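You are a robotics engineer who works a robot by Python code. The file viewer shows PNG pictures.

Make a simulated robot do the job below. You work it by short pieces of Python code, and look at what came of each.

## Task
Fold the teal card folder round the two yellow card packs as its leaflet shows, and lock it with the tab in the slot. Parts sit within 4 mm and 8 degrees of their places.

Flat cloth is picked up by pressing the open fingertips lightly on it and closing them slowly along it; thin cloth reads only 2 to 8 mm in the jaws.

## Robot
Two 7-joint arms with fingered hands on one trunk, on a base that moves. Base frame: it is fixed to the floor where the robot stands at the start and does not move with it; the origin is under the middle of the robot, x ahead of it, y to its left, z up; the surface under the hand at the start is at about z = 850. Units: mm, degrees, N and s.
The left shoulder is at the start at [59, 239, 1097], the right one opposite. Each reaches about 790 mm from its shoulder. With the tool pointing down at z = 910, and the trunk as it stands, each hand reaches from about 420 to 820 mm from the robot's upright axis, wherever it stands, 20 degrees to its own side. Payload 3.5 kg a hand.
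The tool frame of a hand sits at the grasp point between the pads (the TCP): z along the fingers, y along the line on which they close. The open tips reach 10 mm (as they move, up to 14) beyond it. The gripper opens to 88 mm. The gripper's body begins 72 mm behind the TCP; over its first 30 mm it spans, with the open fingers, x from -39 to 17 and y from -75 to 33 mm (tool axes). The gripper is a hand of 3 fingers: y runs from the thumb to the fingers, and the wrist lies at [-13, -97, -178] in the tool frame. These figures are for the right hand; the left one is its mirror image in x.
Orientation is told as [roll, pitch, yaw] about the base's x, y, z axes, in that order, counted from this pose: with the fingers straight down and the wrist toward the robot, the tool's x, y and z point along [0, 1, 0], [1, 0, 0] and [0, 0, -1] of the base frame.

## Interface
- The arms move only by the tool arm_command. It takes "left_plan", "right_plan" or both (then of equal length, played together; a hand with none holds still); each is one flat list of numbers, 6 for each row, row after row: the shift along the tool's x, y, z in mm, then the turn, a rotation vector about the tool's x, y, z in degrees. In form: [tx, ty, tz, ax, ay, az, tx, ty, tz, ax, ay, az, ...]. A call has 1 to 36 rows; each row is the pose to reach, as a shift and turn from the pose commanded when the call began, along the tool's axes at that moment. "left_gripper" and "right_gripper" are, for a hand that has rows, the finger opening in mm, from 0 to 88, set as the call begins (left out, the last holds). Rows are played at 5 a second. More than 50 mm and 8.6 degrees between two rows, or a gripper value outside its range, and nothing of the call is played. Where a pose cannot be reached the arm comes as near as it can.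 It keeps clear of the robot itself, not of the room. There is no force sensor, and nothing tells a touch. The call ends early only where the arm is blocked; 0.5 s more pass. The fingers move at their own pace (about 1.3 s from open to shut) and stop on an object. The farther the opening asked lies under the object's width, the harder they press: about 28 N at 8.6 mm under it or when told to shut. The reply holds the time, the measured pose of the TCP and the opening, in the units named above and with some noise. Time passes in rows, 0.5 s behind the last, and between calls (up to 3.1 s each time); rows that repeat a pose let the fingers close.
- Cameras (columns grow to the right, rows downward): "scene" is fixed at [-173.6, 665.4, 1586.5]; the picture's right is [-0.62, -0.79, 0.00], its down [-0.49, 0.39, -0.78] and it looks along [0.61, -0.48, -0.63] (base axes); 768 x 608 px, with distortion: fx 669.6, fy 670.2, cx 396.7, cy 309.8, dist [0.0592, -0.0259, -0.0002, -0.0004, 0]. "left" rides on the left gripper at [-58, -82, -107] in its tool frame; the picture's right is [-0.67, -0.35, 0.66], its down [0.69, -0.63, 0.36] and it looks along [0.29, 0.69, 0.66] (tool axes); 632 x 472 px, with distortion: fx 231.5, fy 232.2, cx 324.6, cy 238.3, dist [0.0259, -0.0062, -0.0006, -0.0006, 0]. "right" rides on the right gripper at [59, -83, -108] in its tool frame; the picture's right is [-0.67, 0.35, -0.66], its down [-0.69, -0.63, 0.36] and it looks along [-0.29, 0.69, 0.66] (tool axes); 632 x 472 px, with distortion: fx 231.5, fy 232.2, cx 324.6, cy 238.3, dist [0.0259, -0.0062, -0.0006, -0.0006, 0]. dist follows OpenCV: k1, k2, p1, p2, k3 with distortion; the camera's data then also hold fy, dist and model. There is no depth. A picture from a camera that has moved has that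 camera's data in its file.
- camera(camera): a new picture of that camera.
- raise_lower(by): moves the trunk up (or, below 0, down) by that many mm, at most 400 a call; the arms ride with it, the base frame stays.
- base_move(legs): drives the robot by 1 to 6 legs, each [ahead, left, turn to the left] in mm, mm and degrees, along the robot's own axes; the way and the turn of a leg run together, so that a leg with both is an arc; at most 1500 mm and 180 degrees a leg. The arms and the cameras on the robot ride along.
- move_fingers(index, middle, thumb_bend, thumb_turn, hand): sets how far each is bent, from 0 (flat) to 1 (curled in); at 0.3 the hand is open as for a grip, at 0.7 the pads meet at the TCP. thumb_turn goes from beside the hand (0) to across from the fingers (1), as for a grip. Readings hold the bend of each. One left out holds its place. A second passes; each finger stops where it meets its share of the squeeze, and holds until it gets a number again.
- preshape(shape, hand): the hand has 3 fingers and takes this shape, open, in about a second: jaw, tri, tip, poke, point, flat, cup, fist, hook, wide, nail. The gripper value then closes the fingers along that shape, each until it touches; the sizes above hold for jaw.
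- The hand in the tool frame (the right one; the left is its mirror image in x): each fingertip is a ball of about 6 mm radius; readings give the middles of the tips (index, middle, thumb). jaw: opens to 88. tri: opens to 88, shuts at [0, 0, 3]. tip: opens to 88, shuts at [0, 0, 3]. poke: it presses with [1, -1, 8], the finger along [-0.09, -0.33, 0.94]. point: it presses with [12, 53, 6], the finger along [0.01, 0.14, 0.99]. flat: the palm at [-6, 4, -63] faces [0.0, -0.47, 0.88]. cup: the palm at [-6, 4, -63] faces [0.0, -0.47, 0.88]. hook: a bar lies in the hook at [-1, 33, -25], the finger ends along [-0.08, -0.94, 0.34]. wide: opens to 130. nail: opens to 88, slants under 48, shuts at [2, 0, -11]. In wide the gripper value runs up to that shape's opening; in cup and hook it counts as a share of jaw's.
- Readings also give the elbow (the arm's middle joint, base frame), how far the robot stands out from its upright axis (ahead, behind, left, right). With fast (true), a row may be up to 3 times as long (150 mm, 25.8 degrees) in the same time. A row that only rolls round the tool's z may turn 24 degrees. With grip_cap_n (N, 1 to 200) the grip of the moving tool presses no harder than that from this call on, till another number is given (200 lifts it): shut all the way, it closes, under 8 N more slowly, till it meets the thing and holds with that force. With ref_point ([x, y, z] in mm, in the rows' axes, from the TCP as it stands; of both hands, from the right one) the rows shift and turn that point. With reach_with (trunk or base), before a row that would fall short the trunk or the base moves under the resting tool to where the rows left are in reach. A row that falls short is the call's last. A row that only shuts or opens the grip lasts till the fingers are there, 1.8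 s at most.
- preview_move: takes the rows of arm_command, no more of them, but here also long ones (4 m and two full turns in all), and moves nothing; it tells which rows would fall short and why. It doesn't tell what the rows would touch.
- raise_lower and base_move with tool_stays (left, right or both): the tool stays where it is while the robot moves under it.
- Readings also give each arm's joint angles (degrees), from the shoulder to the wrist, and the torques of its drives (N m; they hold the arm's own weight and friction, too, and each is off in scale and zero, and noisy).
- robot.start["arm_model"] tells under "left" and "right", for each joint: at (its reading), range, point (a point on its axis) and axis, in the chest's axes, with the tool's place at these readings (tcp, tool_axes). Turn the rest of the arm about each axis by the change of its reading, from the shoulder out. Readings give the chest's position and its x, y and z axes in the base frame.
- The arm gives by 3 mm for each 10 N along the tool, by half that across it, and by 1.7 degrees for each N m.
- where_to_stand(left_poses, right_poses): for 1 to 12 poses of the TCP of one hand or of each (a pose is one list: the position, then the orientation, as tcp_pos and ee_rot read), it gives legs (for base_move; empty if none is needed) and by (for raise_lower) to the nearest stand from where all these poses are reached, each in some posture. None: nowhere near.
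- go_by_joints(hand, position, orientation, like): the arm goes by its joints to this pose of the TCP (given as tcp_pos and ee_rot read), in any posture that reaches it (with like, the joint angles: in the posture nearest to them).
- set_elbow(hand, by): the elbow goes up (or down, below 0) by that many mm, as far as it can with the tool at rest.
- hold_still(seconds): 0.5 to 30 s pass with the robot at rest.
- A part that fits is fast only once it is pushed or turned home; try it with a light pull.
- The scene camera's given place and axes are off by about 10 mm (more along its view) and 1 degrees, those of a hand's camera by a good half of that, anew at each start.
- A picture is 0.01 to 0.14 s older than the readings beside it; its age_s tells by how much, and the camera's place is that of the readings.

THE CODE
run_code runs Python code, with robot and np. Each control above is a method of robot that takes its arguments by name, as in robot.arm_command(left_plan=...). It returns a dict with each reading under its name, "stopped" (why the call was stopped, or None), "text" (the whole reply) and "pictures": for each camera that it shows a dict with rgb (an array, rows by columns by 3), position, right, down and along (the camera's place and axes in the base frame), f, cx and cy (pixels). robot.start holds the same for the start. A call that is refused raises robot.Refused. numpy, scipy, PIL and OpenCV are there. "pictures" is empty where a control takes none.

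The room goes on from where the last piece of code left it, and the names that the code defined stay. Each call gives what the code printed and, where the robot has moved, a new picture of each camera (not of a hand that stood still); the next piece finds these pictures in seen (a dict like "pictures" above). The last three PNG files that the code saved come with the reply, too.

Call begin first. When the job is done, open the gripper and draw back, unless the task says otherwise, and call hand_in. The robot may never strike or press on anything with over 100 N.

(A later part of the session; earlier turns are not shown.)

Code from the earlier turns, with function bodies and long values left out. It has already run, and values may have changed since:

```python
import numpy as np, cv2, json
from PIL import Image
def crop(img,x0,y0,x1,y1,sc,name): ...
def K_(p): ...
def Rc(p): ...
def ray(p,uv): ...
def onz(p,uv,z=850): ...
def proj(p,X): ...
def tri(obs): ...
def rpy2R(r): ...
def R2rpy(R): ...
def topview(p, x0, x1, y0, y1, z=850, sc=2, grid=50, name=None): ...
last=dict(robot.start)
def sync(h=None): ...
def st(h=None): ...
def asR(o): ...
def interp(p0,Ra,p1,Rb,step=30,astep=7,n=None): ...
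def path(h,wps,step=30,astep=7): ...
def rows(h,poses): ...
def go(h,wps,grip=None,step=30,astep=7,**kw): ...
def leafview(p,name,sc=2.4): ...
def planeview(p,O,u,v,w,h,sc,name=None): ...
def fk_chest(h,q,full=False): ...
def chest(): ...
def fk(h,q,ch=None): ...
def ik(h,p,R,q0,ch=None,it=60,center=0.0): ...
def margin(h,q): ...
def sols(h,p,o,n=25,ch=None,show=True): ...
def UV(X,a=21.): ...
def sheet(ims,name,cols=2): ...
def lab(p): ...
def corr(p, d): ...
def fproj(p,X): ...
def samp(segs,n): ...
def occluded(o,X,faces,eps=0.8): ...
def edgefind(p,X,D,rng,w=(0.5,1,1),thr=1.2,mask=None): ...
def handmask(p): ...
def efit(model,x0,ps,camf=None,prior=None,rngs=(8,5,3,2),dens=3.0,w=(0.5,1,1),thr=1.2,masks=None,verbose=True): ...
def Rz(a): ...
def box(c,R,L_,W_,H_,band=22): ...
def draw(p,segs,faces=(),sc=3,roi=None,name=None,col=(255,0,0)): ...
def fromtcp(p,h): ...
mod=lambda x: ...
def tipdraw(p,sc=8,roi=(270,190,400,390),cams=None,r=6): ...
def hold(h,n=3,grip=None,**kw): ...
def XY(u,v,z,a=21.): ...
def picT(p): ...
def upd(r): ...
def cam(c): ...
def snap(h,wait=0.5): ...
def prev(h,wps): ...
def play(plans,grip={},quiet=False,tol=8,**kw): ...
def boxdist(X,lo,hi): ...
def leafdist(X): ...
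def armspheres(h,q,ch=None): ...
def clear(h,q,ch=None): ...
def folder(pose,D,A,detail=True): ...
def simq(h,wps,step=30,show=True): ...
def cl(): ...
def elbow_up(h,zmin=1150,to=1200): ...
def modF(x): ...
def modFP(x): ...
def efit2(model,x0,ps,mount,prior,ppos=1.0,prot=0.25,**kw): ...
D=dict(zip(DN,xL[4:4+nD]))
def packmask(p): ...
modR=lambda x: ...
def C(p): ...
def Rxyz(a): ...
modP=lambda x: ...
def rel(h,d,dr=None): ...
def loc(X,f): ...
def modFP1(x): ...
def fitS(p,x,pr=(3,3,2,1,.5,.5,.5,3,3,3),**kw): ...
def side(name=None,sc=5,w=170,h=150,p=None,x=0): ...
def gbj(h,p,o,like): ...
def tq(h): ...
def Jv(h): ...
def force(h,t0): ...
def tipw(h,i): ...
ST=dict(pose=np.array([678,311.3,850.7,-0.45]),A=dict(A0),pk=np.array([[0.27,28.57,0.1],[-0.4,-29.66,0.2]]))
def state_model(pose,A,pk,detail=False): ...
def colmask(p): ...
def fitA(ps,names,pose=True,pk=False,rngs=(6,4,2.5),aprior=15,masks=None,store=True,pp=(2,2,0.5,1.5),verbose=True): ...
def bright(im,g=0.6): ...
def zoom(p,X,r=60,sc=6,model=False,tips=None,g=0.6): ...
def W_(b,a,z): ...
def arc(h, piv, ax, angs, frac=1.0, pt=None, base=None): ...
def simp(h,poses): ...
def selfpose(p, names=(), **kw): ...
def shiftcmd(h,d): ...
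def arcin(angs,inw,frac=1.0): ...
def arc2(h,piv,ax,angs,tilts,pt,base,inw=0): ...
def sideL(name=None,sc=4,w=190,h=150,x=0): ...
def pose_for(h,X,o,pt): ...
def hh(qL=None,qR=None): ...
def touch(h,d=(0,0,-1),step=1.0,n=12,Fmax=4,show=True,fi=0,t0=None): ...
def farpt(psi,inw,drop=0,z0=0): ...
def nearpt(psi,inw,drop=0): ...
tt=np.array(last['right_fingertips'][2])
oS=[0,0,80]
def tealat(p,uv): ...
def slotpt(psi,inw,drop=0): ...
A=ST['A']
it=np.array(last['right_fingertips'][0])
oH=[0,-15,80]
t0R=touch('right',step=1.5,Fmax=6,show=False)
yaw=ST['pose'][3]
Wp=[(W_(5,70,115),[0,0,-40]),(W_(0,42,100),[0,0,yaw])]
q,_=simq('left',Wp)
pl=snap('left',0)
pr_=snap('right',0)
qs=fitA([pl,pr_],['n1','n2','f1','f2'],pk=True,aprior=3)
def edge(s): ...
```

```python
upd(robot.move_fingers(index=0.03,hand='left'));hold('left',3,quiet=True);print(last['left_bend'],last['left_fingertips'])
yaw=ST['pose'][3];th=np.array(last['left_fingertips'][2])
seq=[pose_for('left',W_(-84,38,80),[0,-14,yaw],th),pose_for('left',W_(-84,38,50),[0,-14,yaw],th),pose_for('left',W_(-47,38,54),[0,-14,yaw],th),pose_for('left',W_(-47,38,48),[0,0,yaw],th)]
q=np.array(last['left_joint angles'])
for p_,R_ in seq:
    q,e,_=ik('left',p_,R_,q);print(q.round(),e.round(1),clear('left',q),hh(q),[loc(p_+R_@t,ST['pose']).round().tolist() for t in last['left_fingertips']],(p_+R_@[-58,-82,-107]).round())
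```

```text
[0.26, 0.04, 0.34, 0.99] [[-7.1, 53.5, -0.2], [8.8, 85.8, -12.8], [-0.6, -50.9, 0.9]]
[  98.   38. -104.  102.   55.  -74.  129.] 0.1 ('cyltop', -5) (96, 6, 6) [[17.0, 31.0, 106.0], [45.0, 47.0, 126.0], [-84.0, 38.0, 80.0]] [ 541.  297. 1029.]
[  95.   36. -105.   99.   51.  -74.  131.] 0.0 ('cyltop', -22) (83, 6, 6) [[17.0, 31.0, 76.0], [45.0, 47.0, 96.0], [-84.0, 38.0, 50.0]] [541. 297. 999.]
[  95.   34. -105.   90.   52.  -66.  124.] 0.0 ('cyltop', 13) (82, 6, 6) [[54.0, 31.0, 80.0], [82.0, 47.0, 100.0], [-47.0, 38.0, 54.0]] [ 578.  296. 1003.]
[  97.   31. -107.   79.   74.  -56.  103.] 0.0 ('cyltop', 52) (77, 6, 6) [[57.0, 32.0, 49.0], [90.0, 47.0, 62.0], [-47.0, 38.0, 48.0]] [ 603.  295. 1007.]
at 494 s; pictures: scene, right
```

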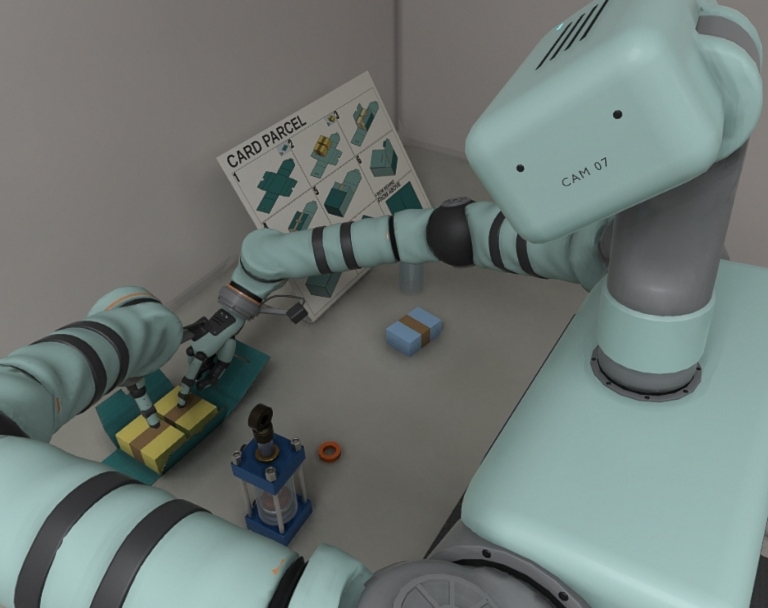

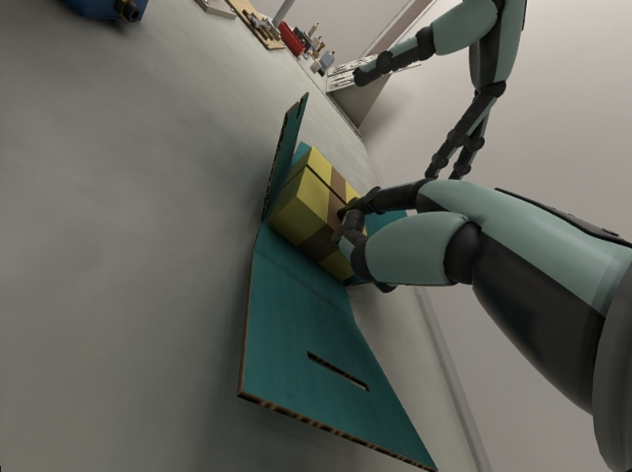

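```python
hold('left',7,grip=130,quiet=True);print(last['left_bend'],last['left_fingertips'])
upd(robot.move_fingers(index=0.04,hand='left'));hold('left',2,quiet=True);print(last['left_bend'],last['left_fingertips'])
upd(robot.move_fingers(middle=0.04,hand='left'));hold('left',2,quiet=True);print(last['left_bend'],last['left_fingertips'])
upd(robot.move_fingers(thumb_bend=0.3,hand='left'));hold('left',3,quiet=True);print(last['left_bend'],last['left_fingertips'])
Image.fromarray(sideL(sc=4,w=220,h=150)).save('a.png')
```

```text
[0.13, 0.15, 0.0, 1.0] [[-5.3, 71.4, -12.7], [8.8, 70.9, -11.4], [0.4, -70.2, -13.3]]
[0.04, 0.15, 0.0, 1.0] [[-9.0, 77.1, -16.2], [8.8, 70.9, -11.4], [0.4, -70.2, -13.3]]
[0.04, 0.09, 0.0, 1.0] [[-9.0, 77.1, -16.2], [9.3, 79.1, -8.2], [0.4, -70.2, -13.3]]
[0.04, 0.04, 0.31, 1.0] [[-9.0, 77.1, -16.2], [9.0, 85.0, -11.9], [11.1, -48.0, 1.1]]
fingers [0.04, 0.04, 0.31, 1.0] [[-9.0, 77.1, -16.2], [9.0, 85.0, -11.9], [11.1, -48.0, 1.1]]
at 503 s; pictures: scene, left, a.png
```

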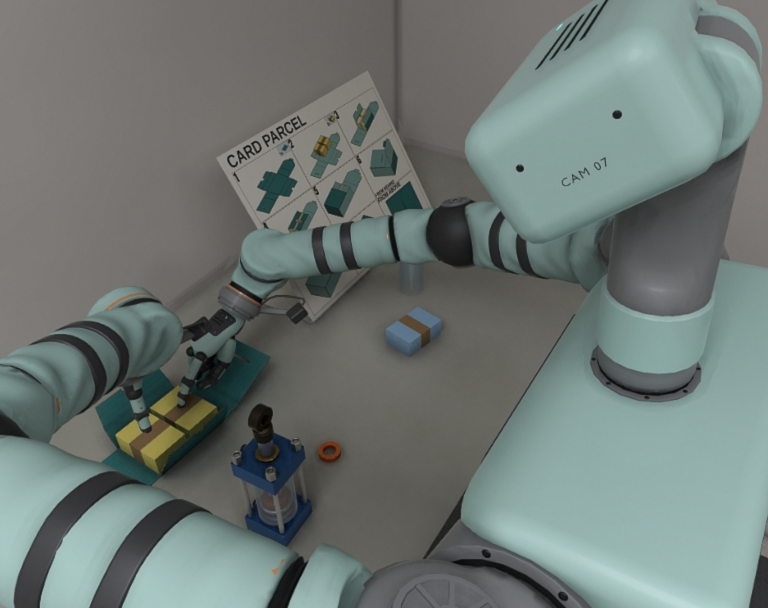

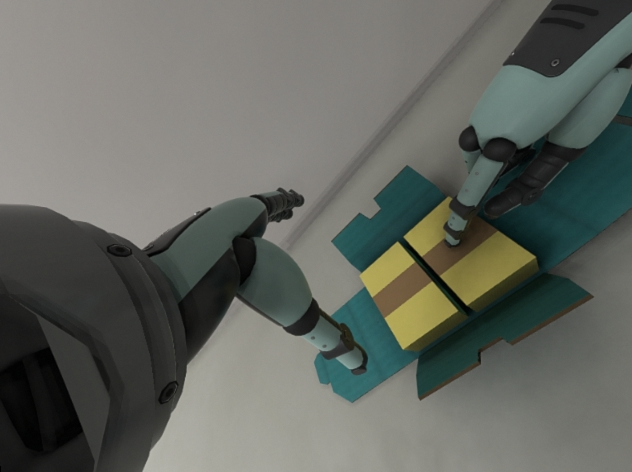

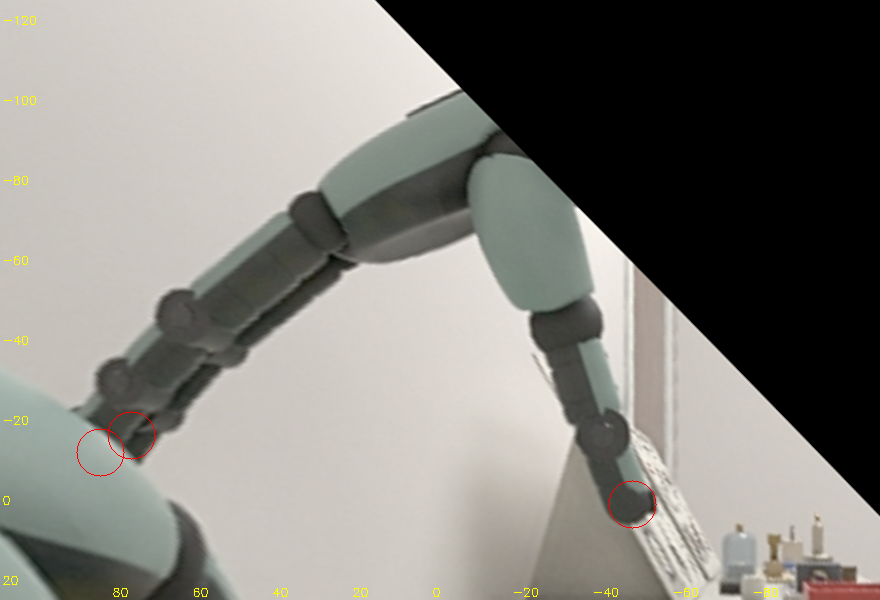

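```python
upd(robot.move_fingers(thumb_bend=0.24,thumb_turn=0.94,hand='left'));hold('left',4,quiet=True);print(last['left_bend'],last['left_fingertips'])
ix=np.array(last['left_fingertips'][0])
seq=[pose_for('left',W_(85,24,85),[0,19,yaw],ix),pose_for('left',W_(85,24,50),[0,19,yaw],ix),pose_for('left',W_(45,24,54),[0,19,yaw],ix),pose_for('left',W_(45,24,53),[0,11,yaw],ix),pose_for('left',W_(47,24,52),[0,5,yaw],ix),pose_for('left',W_(76,24,56),[0,2,yaw],ix)]
q=np.array(last['left_joint angles'])
for p_,R_ in seq:
    q,e,_=ik('left',p_,R_,q);print(q.round(),e.round(1),clear('left',q),hh(q),[loc(p_+R_@t,ST['pose']).round().tolist() for t in last['left_fingertips']],loc(p_,ST['pose']).round())
_=prev('left',seq)
```

```text
[0.04, 0.04, 0.27, 0.94] [[-9.0, 77.1, -16.2], [9.0, 85.0, -11.9], [-7.9, -54.6, -0.9]]
[ 98.  26. -97.  58. 112. -72.  72.] 0.0 ('cyltop', 115) (86, 6, 6) [[85.0, 24.0, 85.0], [91.0, 42.0, 78.0], [-45.0, 25.0, 113.0]] [ 7. 33. 95.]
[ 95.  24. -98.  56. 109. -69.  71.] 0.0 ('cyltop', 95) (75, 6, 6) [[85.0, 24.0, 50.0], [91.0, 42.0, 43.0], [-45.0, 25.0, 78.0]] [ 7. 33. 60.]
[  98.   30. -101.   72.  105.  -67.   82.] 0.0 ('cyltop', 82) (70, 6, 6) [[45.0, 24.0, 54.0], [51.0, 42.0, 47.0], [-85.0, 25.0, 82.0]] [-33.  33.  64.]
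[  99.   32. -105.   80.   90.  -60.   94.] 0.2 ('cyltop', 57) (69, 6, 6) [[45.0, 24.0, 53.0], [52.0, 42.0, 47.0], [-87.0, 25.0, 63.0]] [-34.  33.  52.]
[  99.   32. -108.   84.   79.  -58.  104.] 0.1 ('cyltop', 36) (68, 6, 6) [[47.0, 24.0, 52.0], [54.0, 42.0, 47.0], [-86.0, 25.0, 48.0]] [-31.  33.  43.]
[  97.   30. -107.   77.   77.  -56.  101.] 0.0 ('cyltop', 48) (69, 6, 6) [[76.0, 24.0, 56.0], [84.0, 42.0, 51.0], [-56.0, 25.0, 45.0]] [-2. 33. 43.]
['every row is in reach']
at 505 s; pictures: scene, left
```

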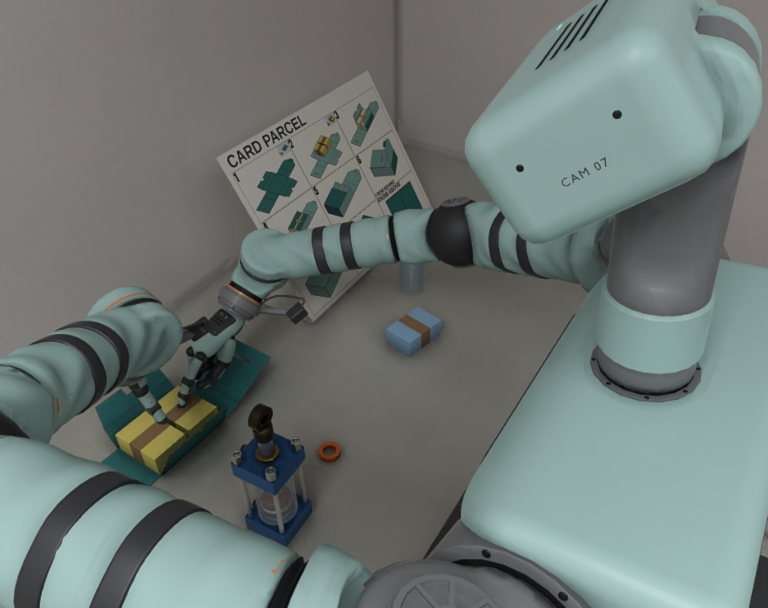

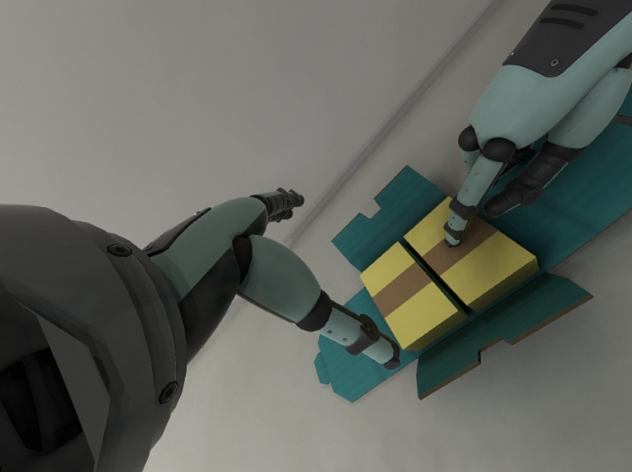

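```python
print(D)
pl=snap('left');pr_=snap('right',0);ps=cam('scene')
X0=W_(0,0,20)
sheet([zoom(pl,X0,r=150,sc=3),zoom(pr_,X0,r=150,sc=3),zoom(ps,X0,r=150,sc=3)],'a.png',3)
st();print(last['left_fingertips'],last['right_fingertips'])
```

```text
{'La': 115, 'Wb': 84.3, 'sw': 33, 'st': 34.2, 'stt': np.float64(99.62338408054397), 'nw': np.float64(17.578938576875128), 'nw2': np.float64(13.32470185176521), 'nd': np.float64(13.054784240150092), 'kw': 36, 'kt': 79.3, 'kwid': np.float64(84.72378655531298), 'sp': 57.4, 'sl': np.float64(35.655742870420276), 'slw': 4.6, 'tw': 38.5, 'tl': 57.75, 'tcw': np.float64(51.06037498635302), 'tch': np.float64(16.86366880923917), 'tabl': 13.4, 'tabw': np.float64(32.55995015269094), 'tabw2': np.float64(22.236015823360255), 'tabs': np.float64(5.326938000053107), 'sa': np.float64(111.54395432067359)}
left [682.2, 354.7, 950.1] [0.1, 0.0, -1.7] gap 118.2 j [99.5, 36.1, -100.2, 84.8, 78.5, -64.3, 101.4] elb [444.0, 594.0, 1242.0]
right [683.9, 227.5, 870.5] [-0.1, -15.9, 80.1] gap 80.4 j [66.0, 34.8, -62.6, 53.1, 140.7, -60.1, -58.9] elb [411.0, -26.0, 1089.0]
[[-9.0, 77.1, -16.2], [9.0, 85.0, -11.9], [-7.9, -54.6, -0.9]] [[9.9, 51.8, 0.6], [-8.0, -5.9, -47.9], [13.7, 26.0, -23.6]]
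at 505 s; pictures: scene, right
```

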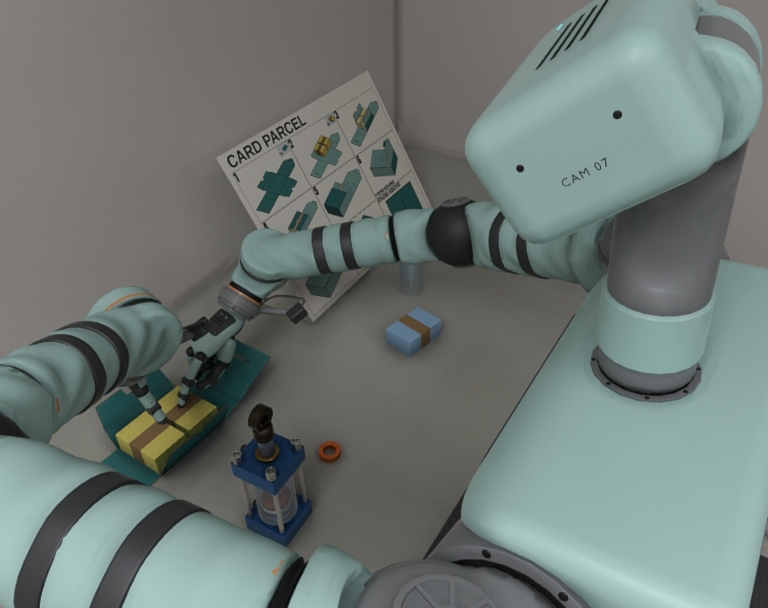

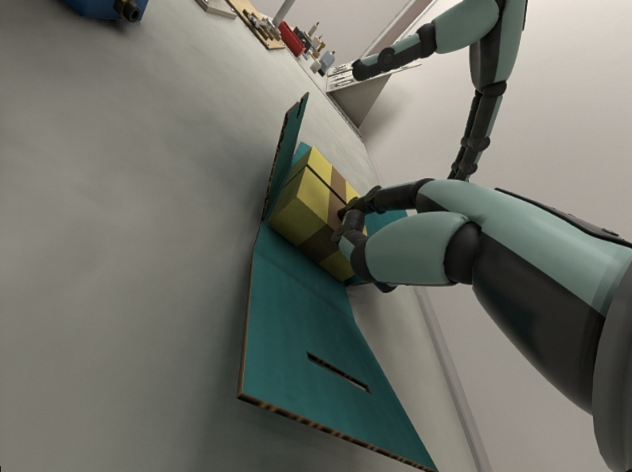

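View /tmp/a.png

```text
The path /tmp/a.png does not exist. Please provide a valid path.
```

```python
import os
print(os.getcwd())
sheet([zoom(pl,X0,r=150,sc=3),zoom(pr_,X0,r=150,sc=3)],'b.png',2)
for s in seq:
    p,R=s
    print(loc(p,ST['pose']).round(1),[loc(p+R@np.array(t),ST['pose']).round(1).tolist() for t in last['left_fingertips']])
print(edge('n'),edge('f'))
```

```text
/workdir/runs/start0
[ 6.8 33.  94.8] [[85.0, 24.0, 85.0], [91.1, 42.0, 78.4], [-44.5, 25.1, 113.4]]
[ 6.8 33.  59.8] [[85.0, 24.0, 50.0], [91.1, 42.0, 43.4], [-44.5, 25.1, 78.4]]
[-33.2  33.   63.8] [[45.0, 24.0, 54.0], [51.1, 42.0, 47.4], [-84.5, 25.1, 82.4]]
[-33.8  33.   51.8] [[45.0, 24.0, 53.0], [51.9, 42.0, 47.3], [-87.2, 25.1, 63.1]]
[-31.2  33.   42.6] [[47.0, 24.0, 52.0], [54.5, 42.0, 47.0], [-85.5, 25.1, 48.2]]
[-1.6 33.  42.5] [[76.0, 24.0, 56.0], [83.7, 42.0, 51.4], [-56.2, 25.1, 45.3]]
(np.float64(73.2), np.float64(59.6)) (np.float64(68.8), np.float64(61.1))
at 505 s; pictures: b.png
```

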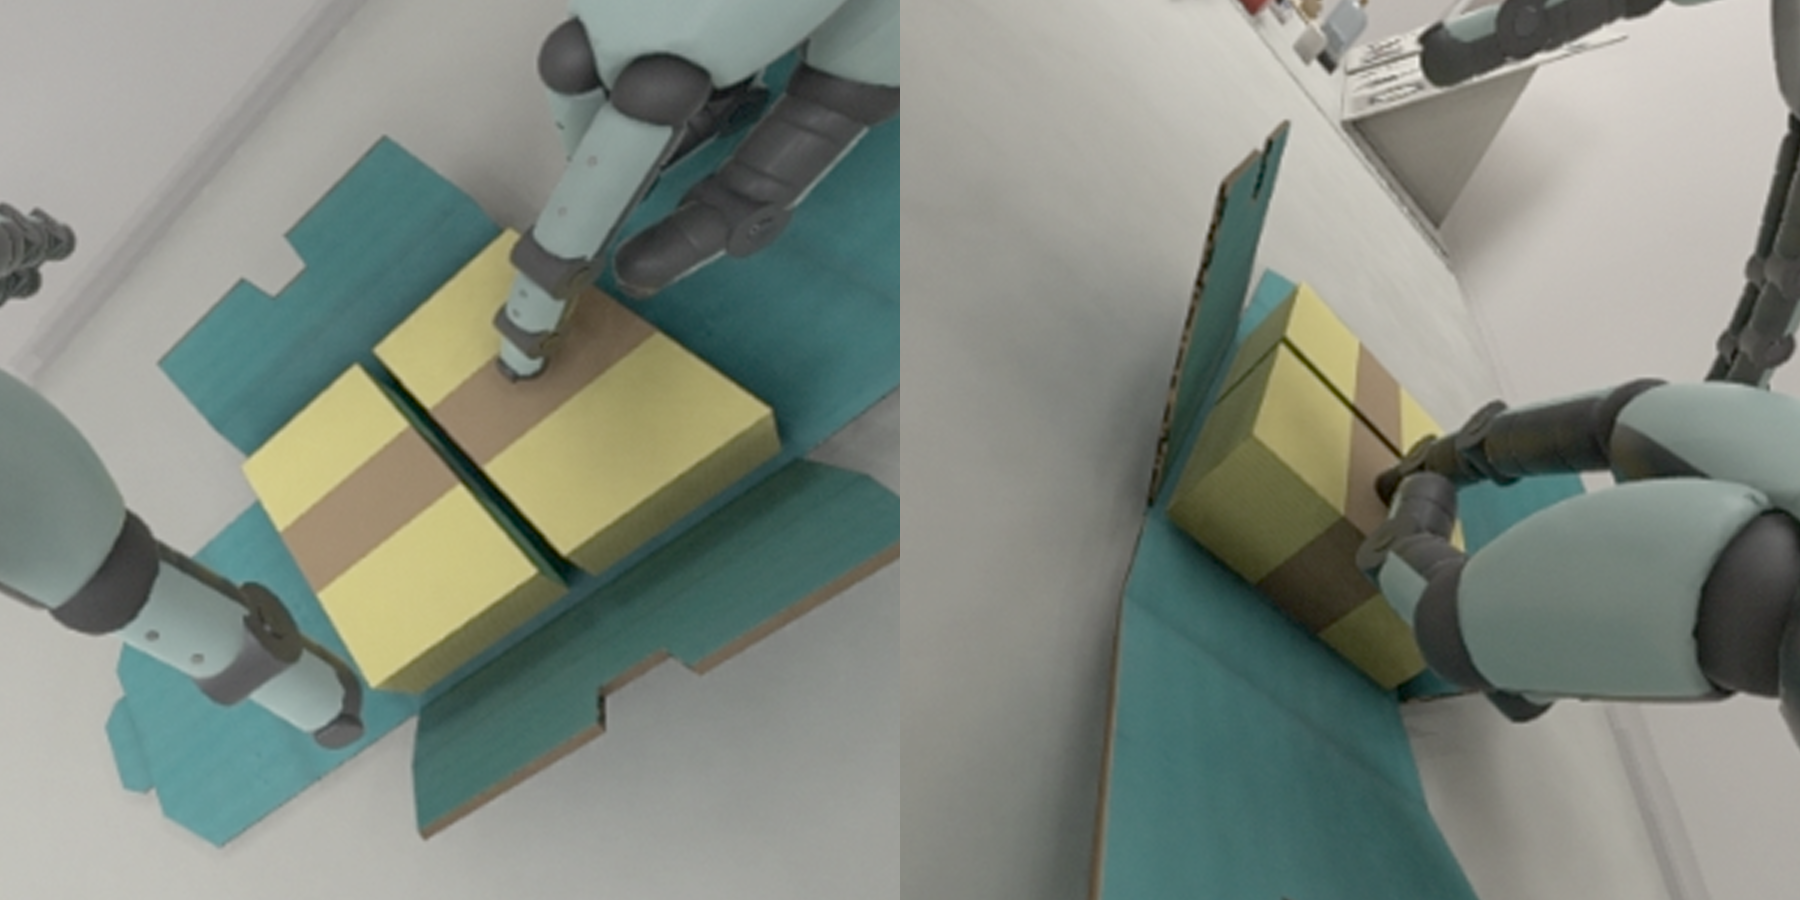

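```python
go('left',[seq[0]],step=15,astep=5)
go('left',[seq[1]],step=10)
pl=snap('left');pr_=snap('right',0)
qs=fitA([pl,pr_],['n1','n2','f1','f2'])
print([loc(tipw('left',i),ST['pose']).round(1) for i in range(3)],edge('n'),edge('f'),hh());cl()
sheet([zoom(pl,W_(0,20,30),r=200,sc=2,model=True),zoom(pr_,X0,r=200,sc=2,model=True)],'b.png',2)
```

```text
l [690.1, 346.5, 945.0] [0.1, 19.5, -1.7] err [ 0.4  1.6 -1.2] [0.1 0.5 0.1] gap 118.2 j [ 97  26 -93  59 110 -75  73] elb [451.0, 551.0, 1214.0]
l [689.0, 345.8, 909.9] [0.1, 19.2, -1.7] err [-0.7  0.9 -1.3] [0.1 0.2 0.1] gap 118.2 j [ 93  24 -94  56 107 -71  72] elb [451.0, 548.0, 1196.0]
n [322, 301] med|r| 0.182 inl 0.93
pose [682.4 311.5 851.3  -1.7] {'n1': 62.0, 'n2': 1.9, 'f1': 61.7, 'f2': 9.3} pk  dv [[-1.4, -1.9, -0.0], [-0.4, -0.6, -0.1]]
[array([83.6, 25.4, 48.9]), array([89.7, 43.4, 42.3]), array([-45.8,  26.5,  77.8])] (np.float64(72.7), np.float64(59.8)) (np.float64(68.9), np.float64(61.4)) (75, 6, 6)
clear {'left': ('cyltop', 94), 'right': ('leaf', 46)}
at 508 s; pictures: scene, left, b.png
```

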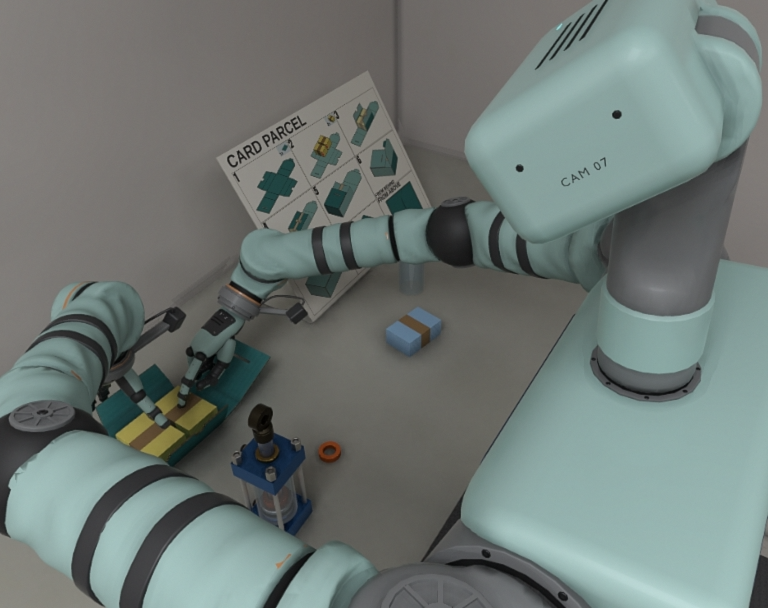

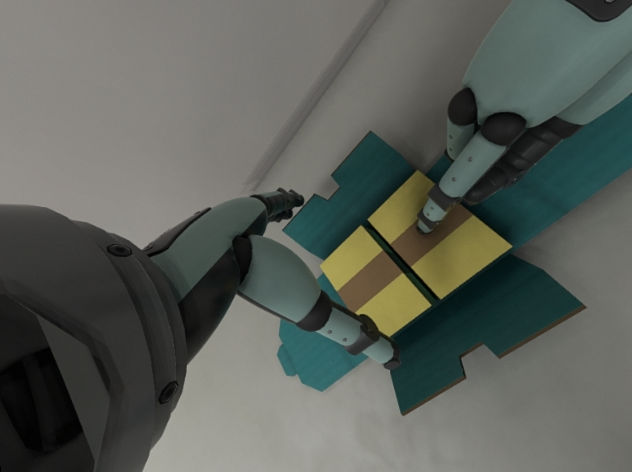

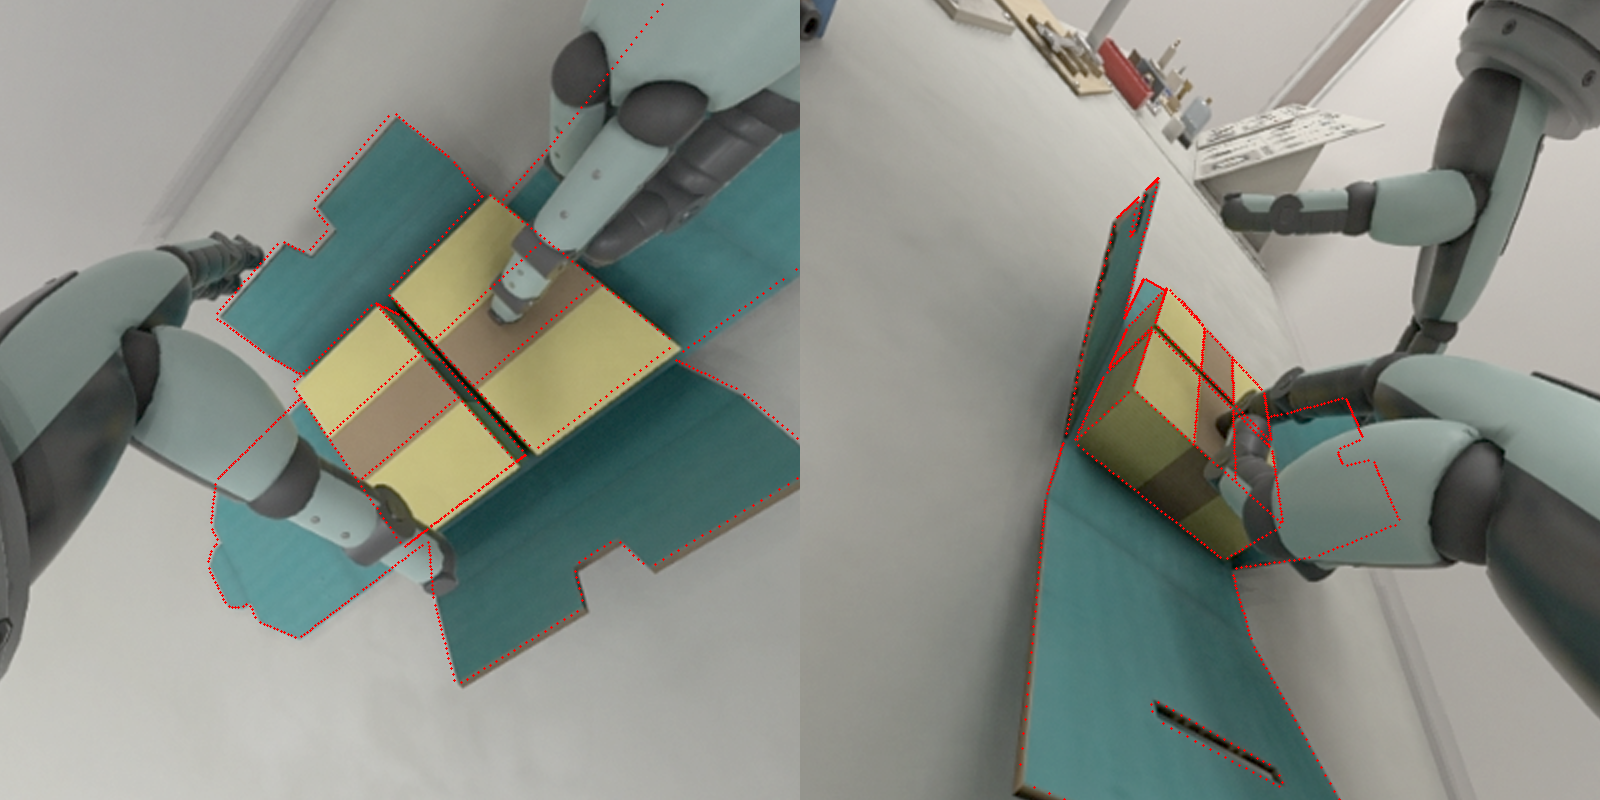

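```python
go('left',[seq[2]],step=6)
pl=snap('left');pr_=snap('right',0)
ST['A']['f1']=90;ST['A']['f2']=10
qs=fitA([pl,pr_],['n1','n2','f1','f2'])
print([loc(tipw('left',i),ST['pose']).round(1) for i in range(3)],edge('n'),edge('f'),hh());cl()
sheet([zoom(pl,W_(0,20,30),r=200,sc=2,model=True),zoom(pr_,X0,r=200,sc=2,model=True)],'b.png',2)
```

```text
l [651.6, 348.8, 915.7] [0.1, 19.1, -1.7] err [1.9 2.6 0.5] [0.1 0.1 0.1] gap 116.4 j [ 95  31 -96  73 103 -71  84] elb [449.0, 577.0, 1215.0]
n [340, 311] med|r| 0.173 inl 0.93
pose [682.6 311.4 851.3  -1.7] {'n1': 62.2, 'n2': 0.4, 'f1': 91.2, 'f2': 6.9} pk  dv [[-1.9, -2.0, -0.1], [-0.3, -0.3, -0.1]]
[array([49.5, 28.1, 54.7]), array([52.1, 45.6, 46.3]), array([-83.4,  28.8,  81.8])] (np.float64(73.2), np.float64(59.6)) (np.float64(36.7), np.float64(66.9)) (72, 6, 6)
clear {'left': ('cyltop', 83), 'right': ('leaf', 46)}
at 511 s; pictures: scene, right, left, b.png
```

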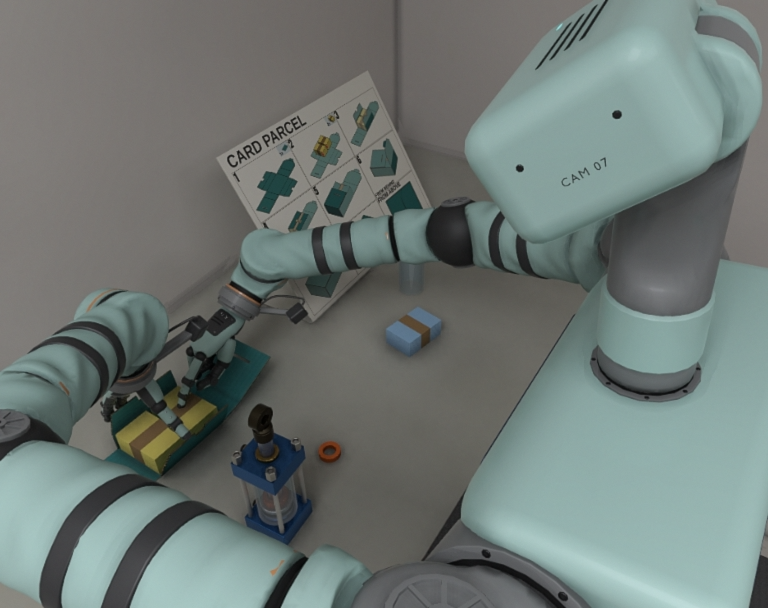

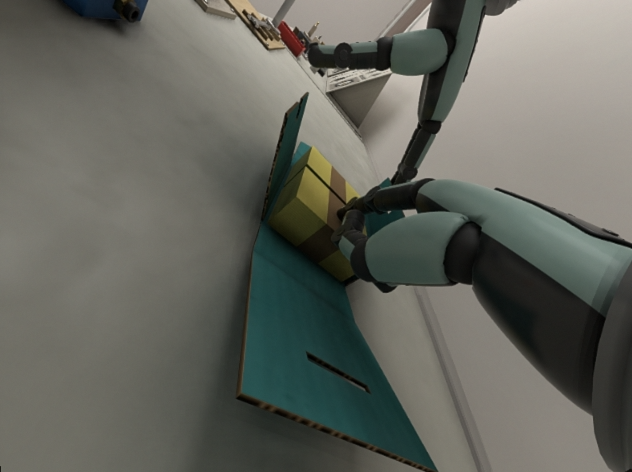

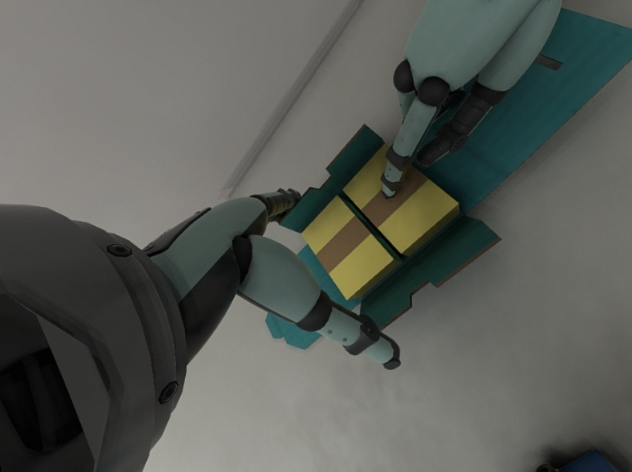

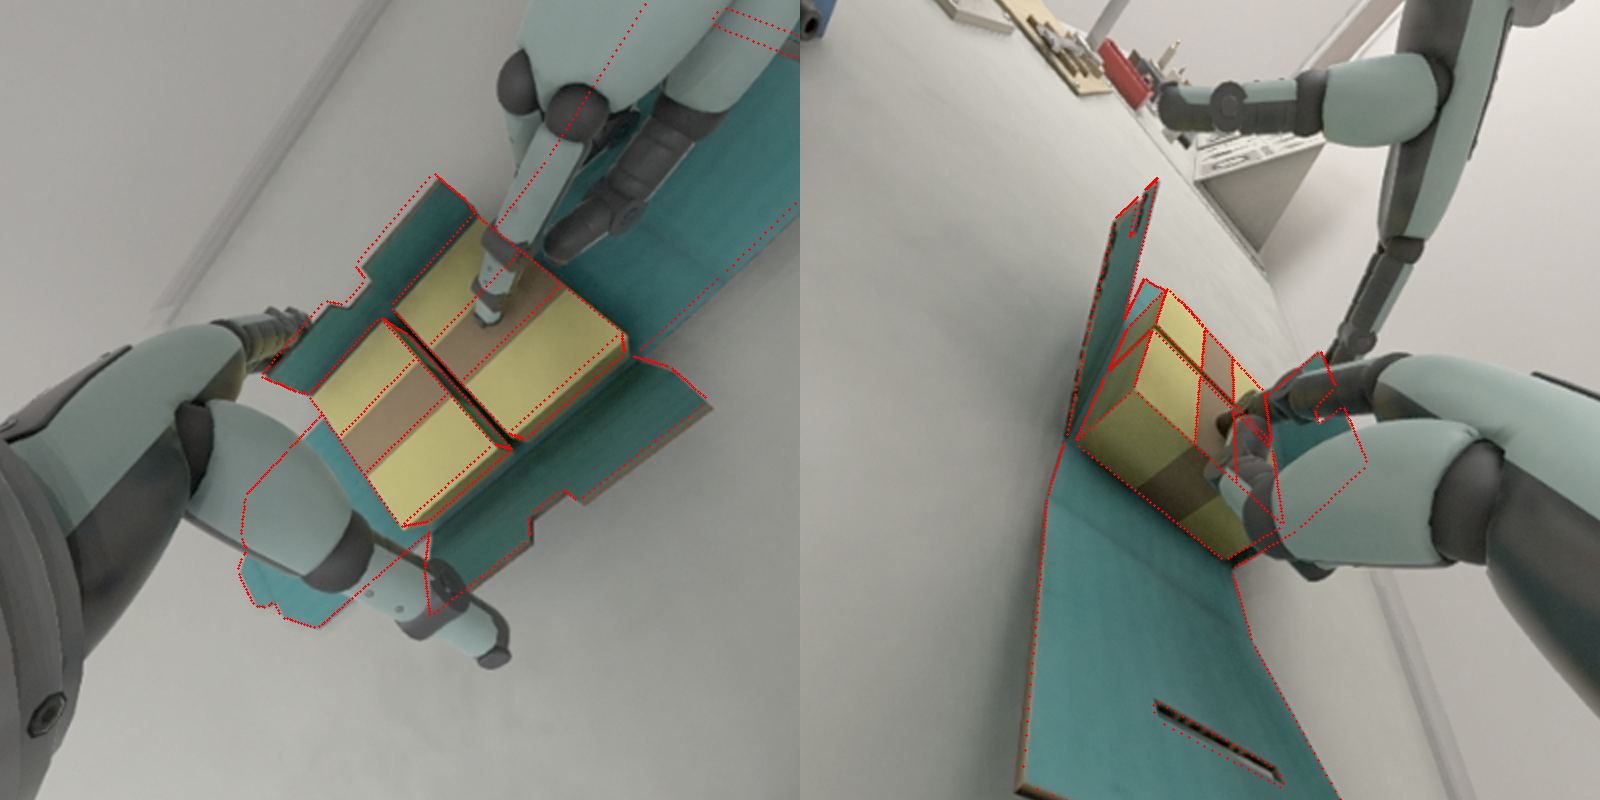

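```python
go('left',[seq[3],seq[4]],step=6,astep=3)
pl=snap('left');pr_=snap('right',0)
qs=fitA([pl,pr_],['n1','n2','f1','f2'])
print([loc(tipw('left',i),ST['pose']).round(1) for i in range(3)],edge('n'),edge('f'),hh());cl()
sheet([zoom(pl,W_(0,20,30),r=200,sc=2,model=True),zoom(pr_,X0,r=200,sc=2,model=True)],'b.png',2)
```

```text
l [651.6, 347.2, 895.0] [-0.2, 5.1, -1.7] err [-0.1  1.   1. ] [-0.2  0.1  0.1] gap 126.5 j [  96   34 -103   86   78  -63  104] elb [449.0, 587.0, 1212.0]
n [294, 284] med|r| 0.165 inl 0.91
pose [682.7 311.2 851.3  -1.8] {'n1': 63.0, 'n2': 1.9, 'f1': 118.6, 'f2': -48.4} pk  dv [[-0.3, -1.7, 0.3], [-0.4, -0.5, -0.2]]
[array([48.6, 25.4, 55.4]), array([52.9, 44.1, 48. ]), array([-88.7,  25.3,  50. ])] (np.float64(71.7), np.float64(60.3)) (np.float64(38.0), np.float64(61.2)) (70, 6, 6)
clear {'left': ('cyltop', 34), 'right': ('leaf', 48)}
at 513 s; pictures: scene, left, b.png
```

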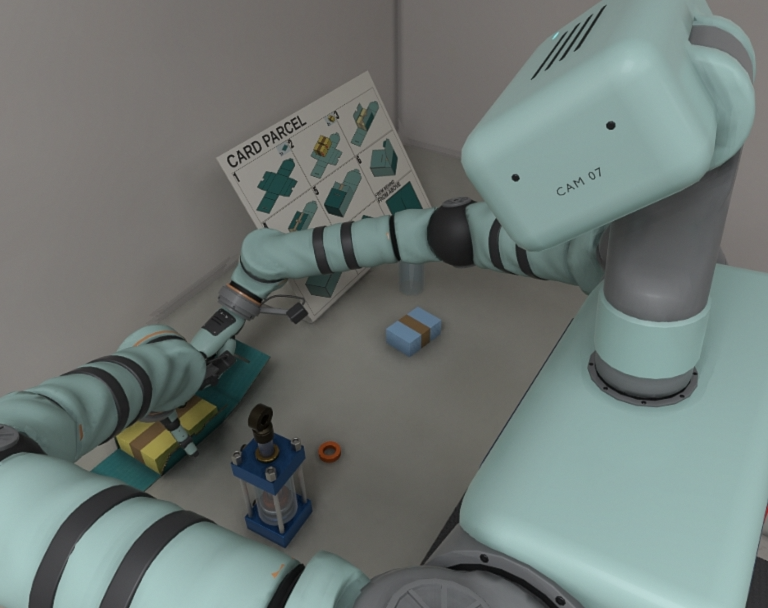

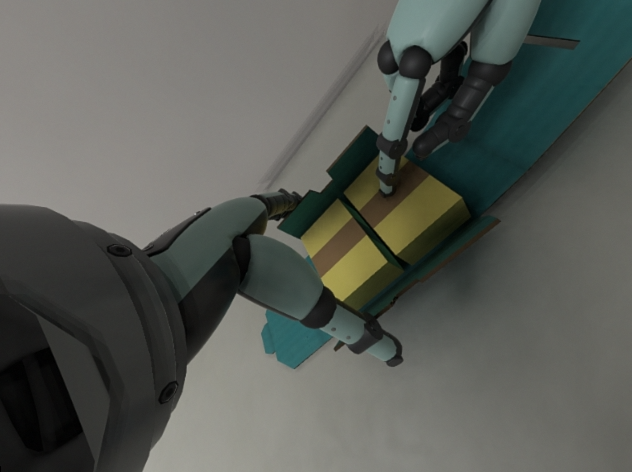

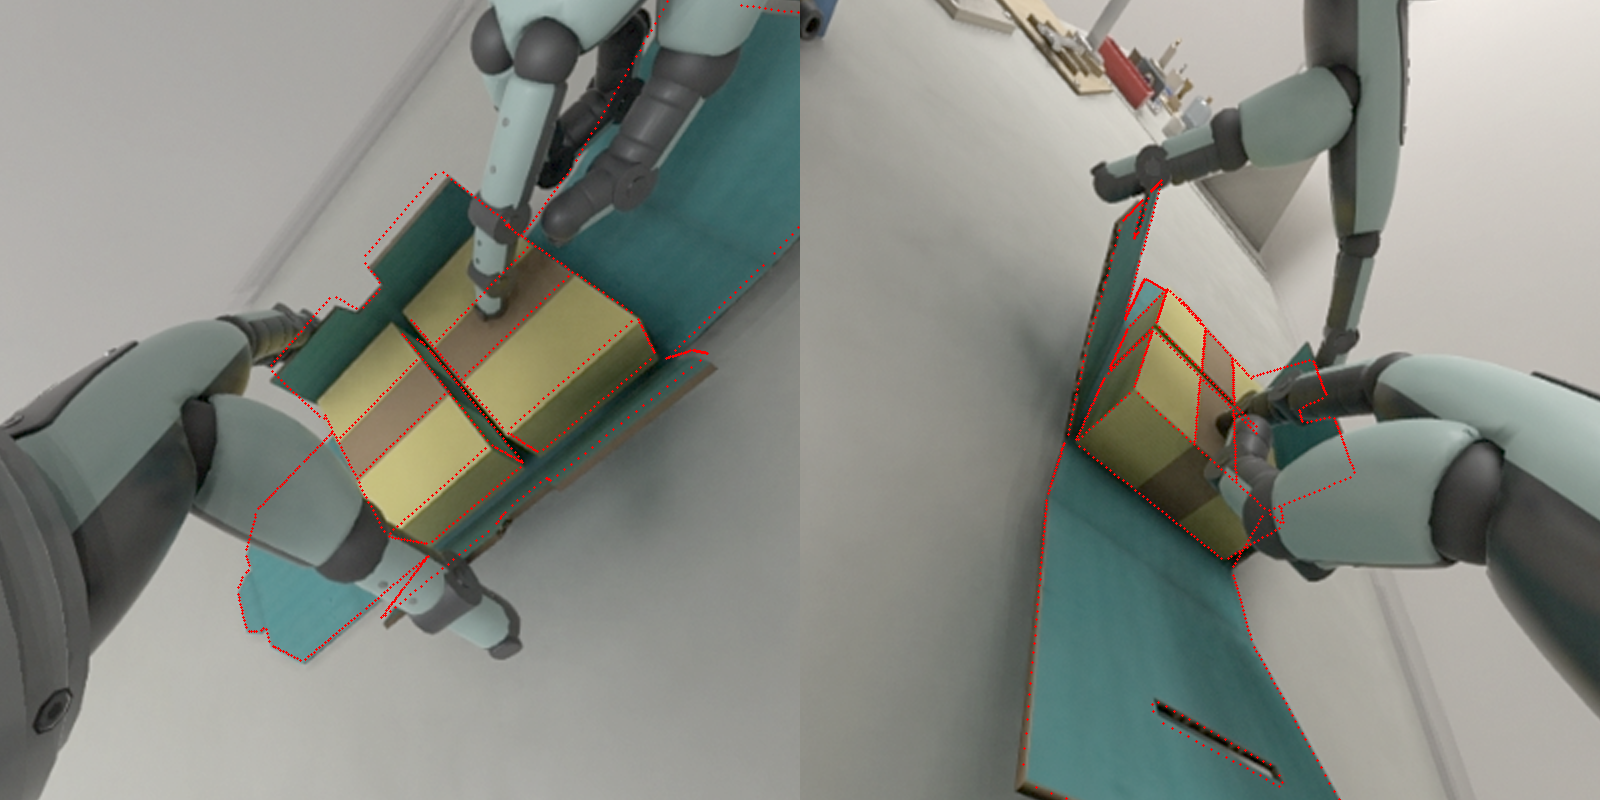

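```python
go('left',[seq[5]],step=6,astep=3)
ST['A'].update(f1=65,f2=8,n1=82,n2=3)
pl=snap('left');pr_=snap('right',0)
qs=fitA([pl,pr_],['n1','n2','f1','f2'])
print([loc(tipw('left',i),ST['pose']).round(1) for i in range(3)],edge('n'),edge('f'),hh());cl()
print(last['left_shape'],last['left_bend'],last['left_fingertips'])
sheet([zoom(pl,W_(0,20,30),r=200,sc=2,model=True),zoom(pr_,X0,r=200,sc=2,model=True)],'b.png',2)
```

```text
l [683.0, 344.8, 892.5] [0.1, 2.1, -1.7] err [ 1.8 -0.4 -1.4] [0.1 0.1 0.1] gap 111.3 j [  95   31 -102   78   76  -61  100] elb [449.0, 577.0, 1204.0]
n [204, 162] med|r| 0.154 inl 0.85
pose [683.2 311.6 851.4  -2. ] {'n1': 71.4, 'n2': 27.5, 'f1': 84.1, 'f2': -32.5} pk  dv [[0.9, -2.3, 1.3], [-0.2, -0.7, 0.0]]
[array([77.3, 23.7, 55.7]), array([84. , 42.3, 50. ]), array([-48.5,  25.3,  40.2])] (np.float64(47.4), np.float64(65.1)) (np.float64(66.8), np.float64(59.6)) (68, 6, 6)
clear {'left': ('cyltop', 48), 'right': ('leaf', 47)}
fingers [0.04, 0.04, 0.32, 0.94] [[-9.8, 78.1, -17.2], [8.8, 85.0, -11.8], [-7.6, -47.1, 2.9]]
at 516 s; pictures: scene, right, left, b.png
```

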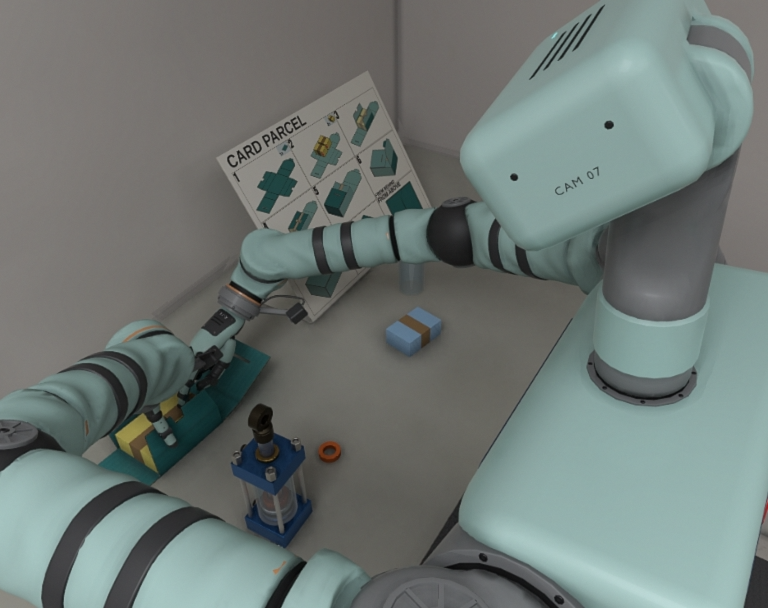

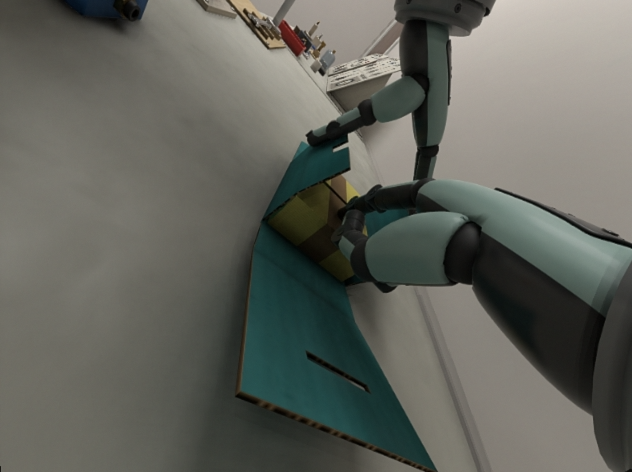

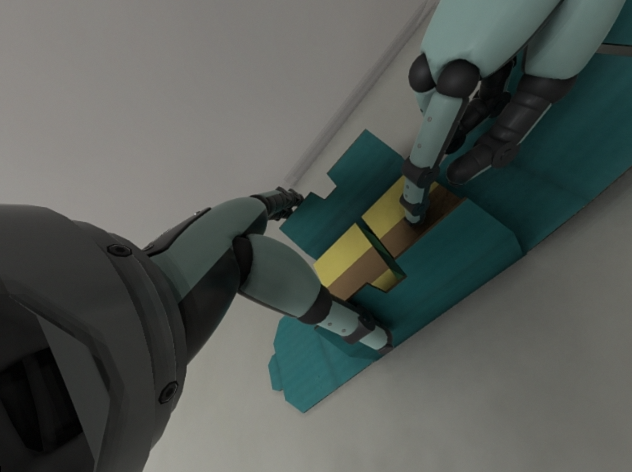

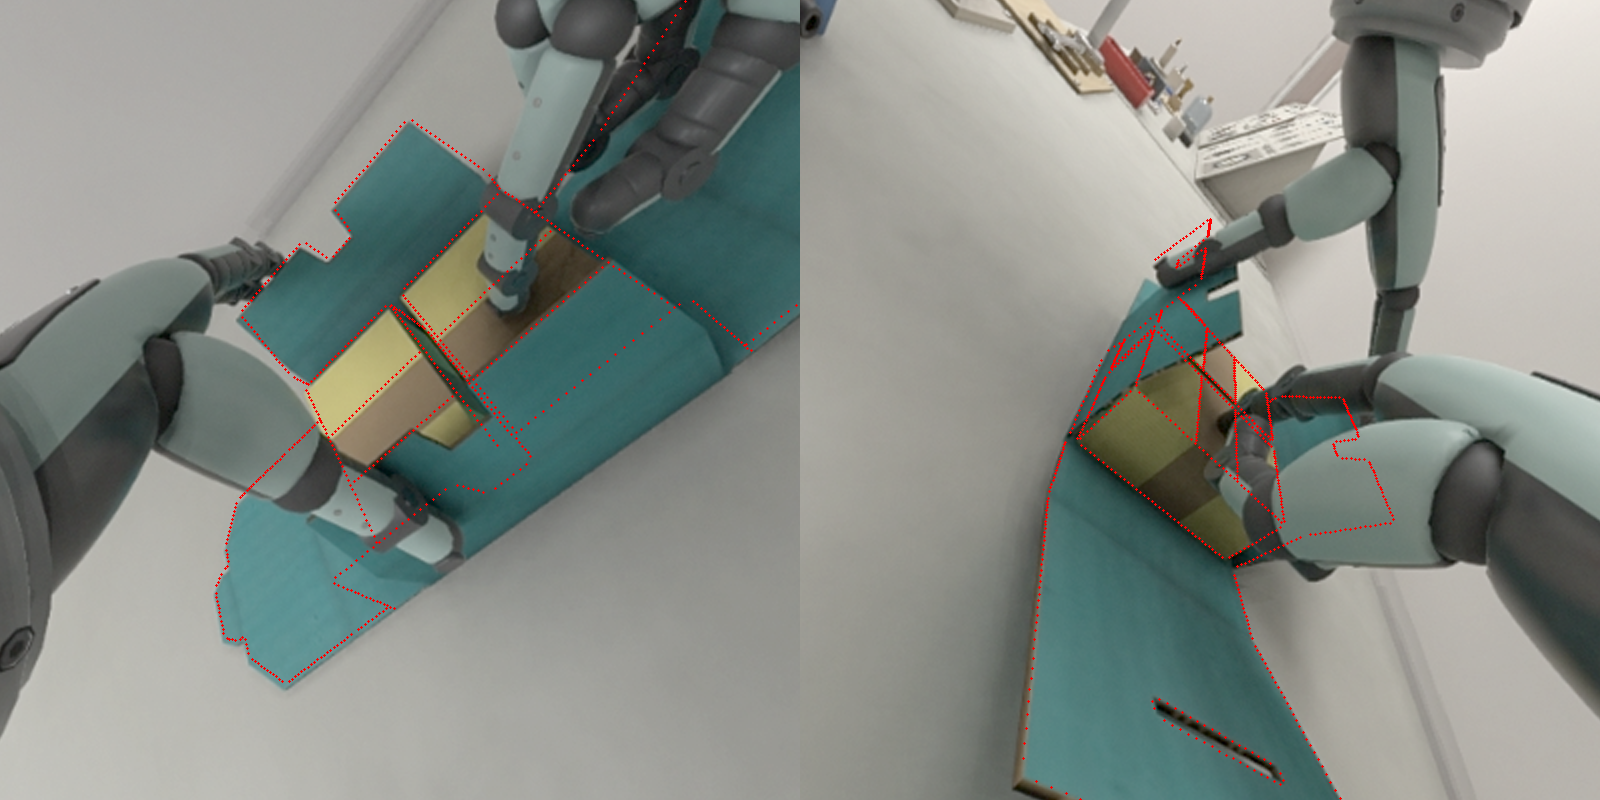

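```python
go('left',[(W_(-0.5,34,44),[0,0,-1.8])]*1,step=6,quiet=True)
hold('left',5,grip=88,grip_cap_n=5)
ST['A'].update(f1=90,f2=15,n1=92,n2=25)
pl=snap('left');pr_=snap('right',0)
qs=fitA([pl,pr_],['n1','n2','f1','f2'])
print([loc(tipw('left',i),ST['pose']).round(1) for i in range(3)],edge('n'),edge('f'),hh());cl()
print(last['left_shape'],last['left_bend'],last['left_fingertips'])
sheet([zoom(pl,W_(0,20,30),r=200,sc=2,model=True),zoom(pr_,X0,r=200,sc=2,model=True)],'b.png',2)
```

```text
l [685.2, 346.0, 895.8] [-0.1, 0.0, -1.7] err [1.3 0.4 0.4] [-0.1  0.   0.1] gap 88.3 j [  95   32 -102   80   73  -61  103] elb [451.0, 581.0, 1204.0]
n [224, 200] med|r| 0.25 inl 0.9
pose [683.  311.1 851.3  -2.9] {'n1': 92.2, 'n2': 21.7, 'f1': 85.8, 'f2': 9.1} pk  dv [[-0.5, -2.1, 0.3], [-0.2, -0.4, -0.3]]
[array([58.6, 31.2, 46.7]), array([48.4, 45.2, 40.4]), array([-43.4,  34.1,  41.2])] (np.float64(27.1), np.float64(64.3)) (np.float64(41.6), np.float64(67.0)) (69, 6, 6)
clear {'left': ('cyltop', 45), 'right': ('leaf', 46)}
wide [0.26, 0.32, 0.32, 0.97] [[-5.2, 58.1, -2.8], [9.0, 48.2, 3.5], [-0.1, -43.8, 2.9]]
at 520 s; pictures: scene, left, b.png
```

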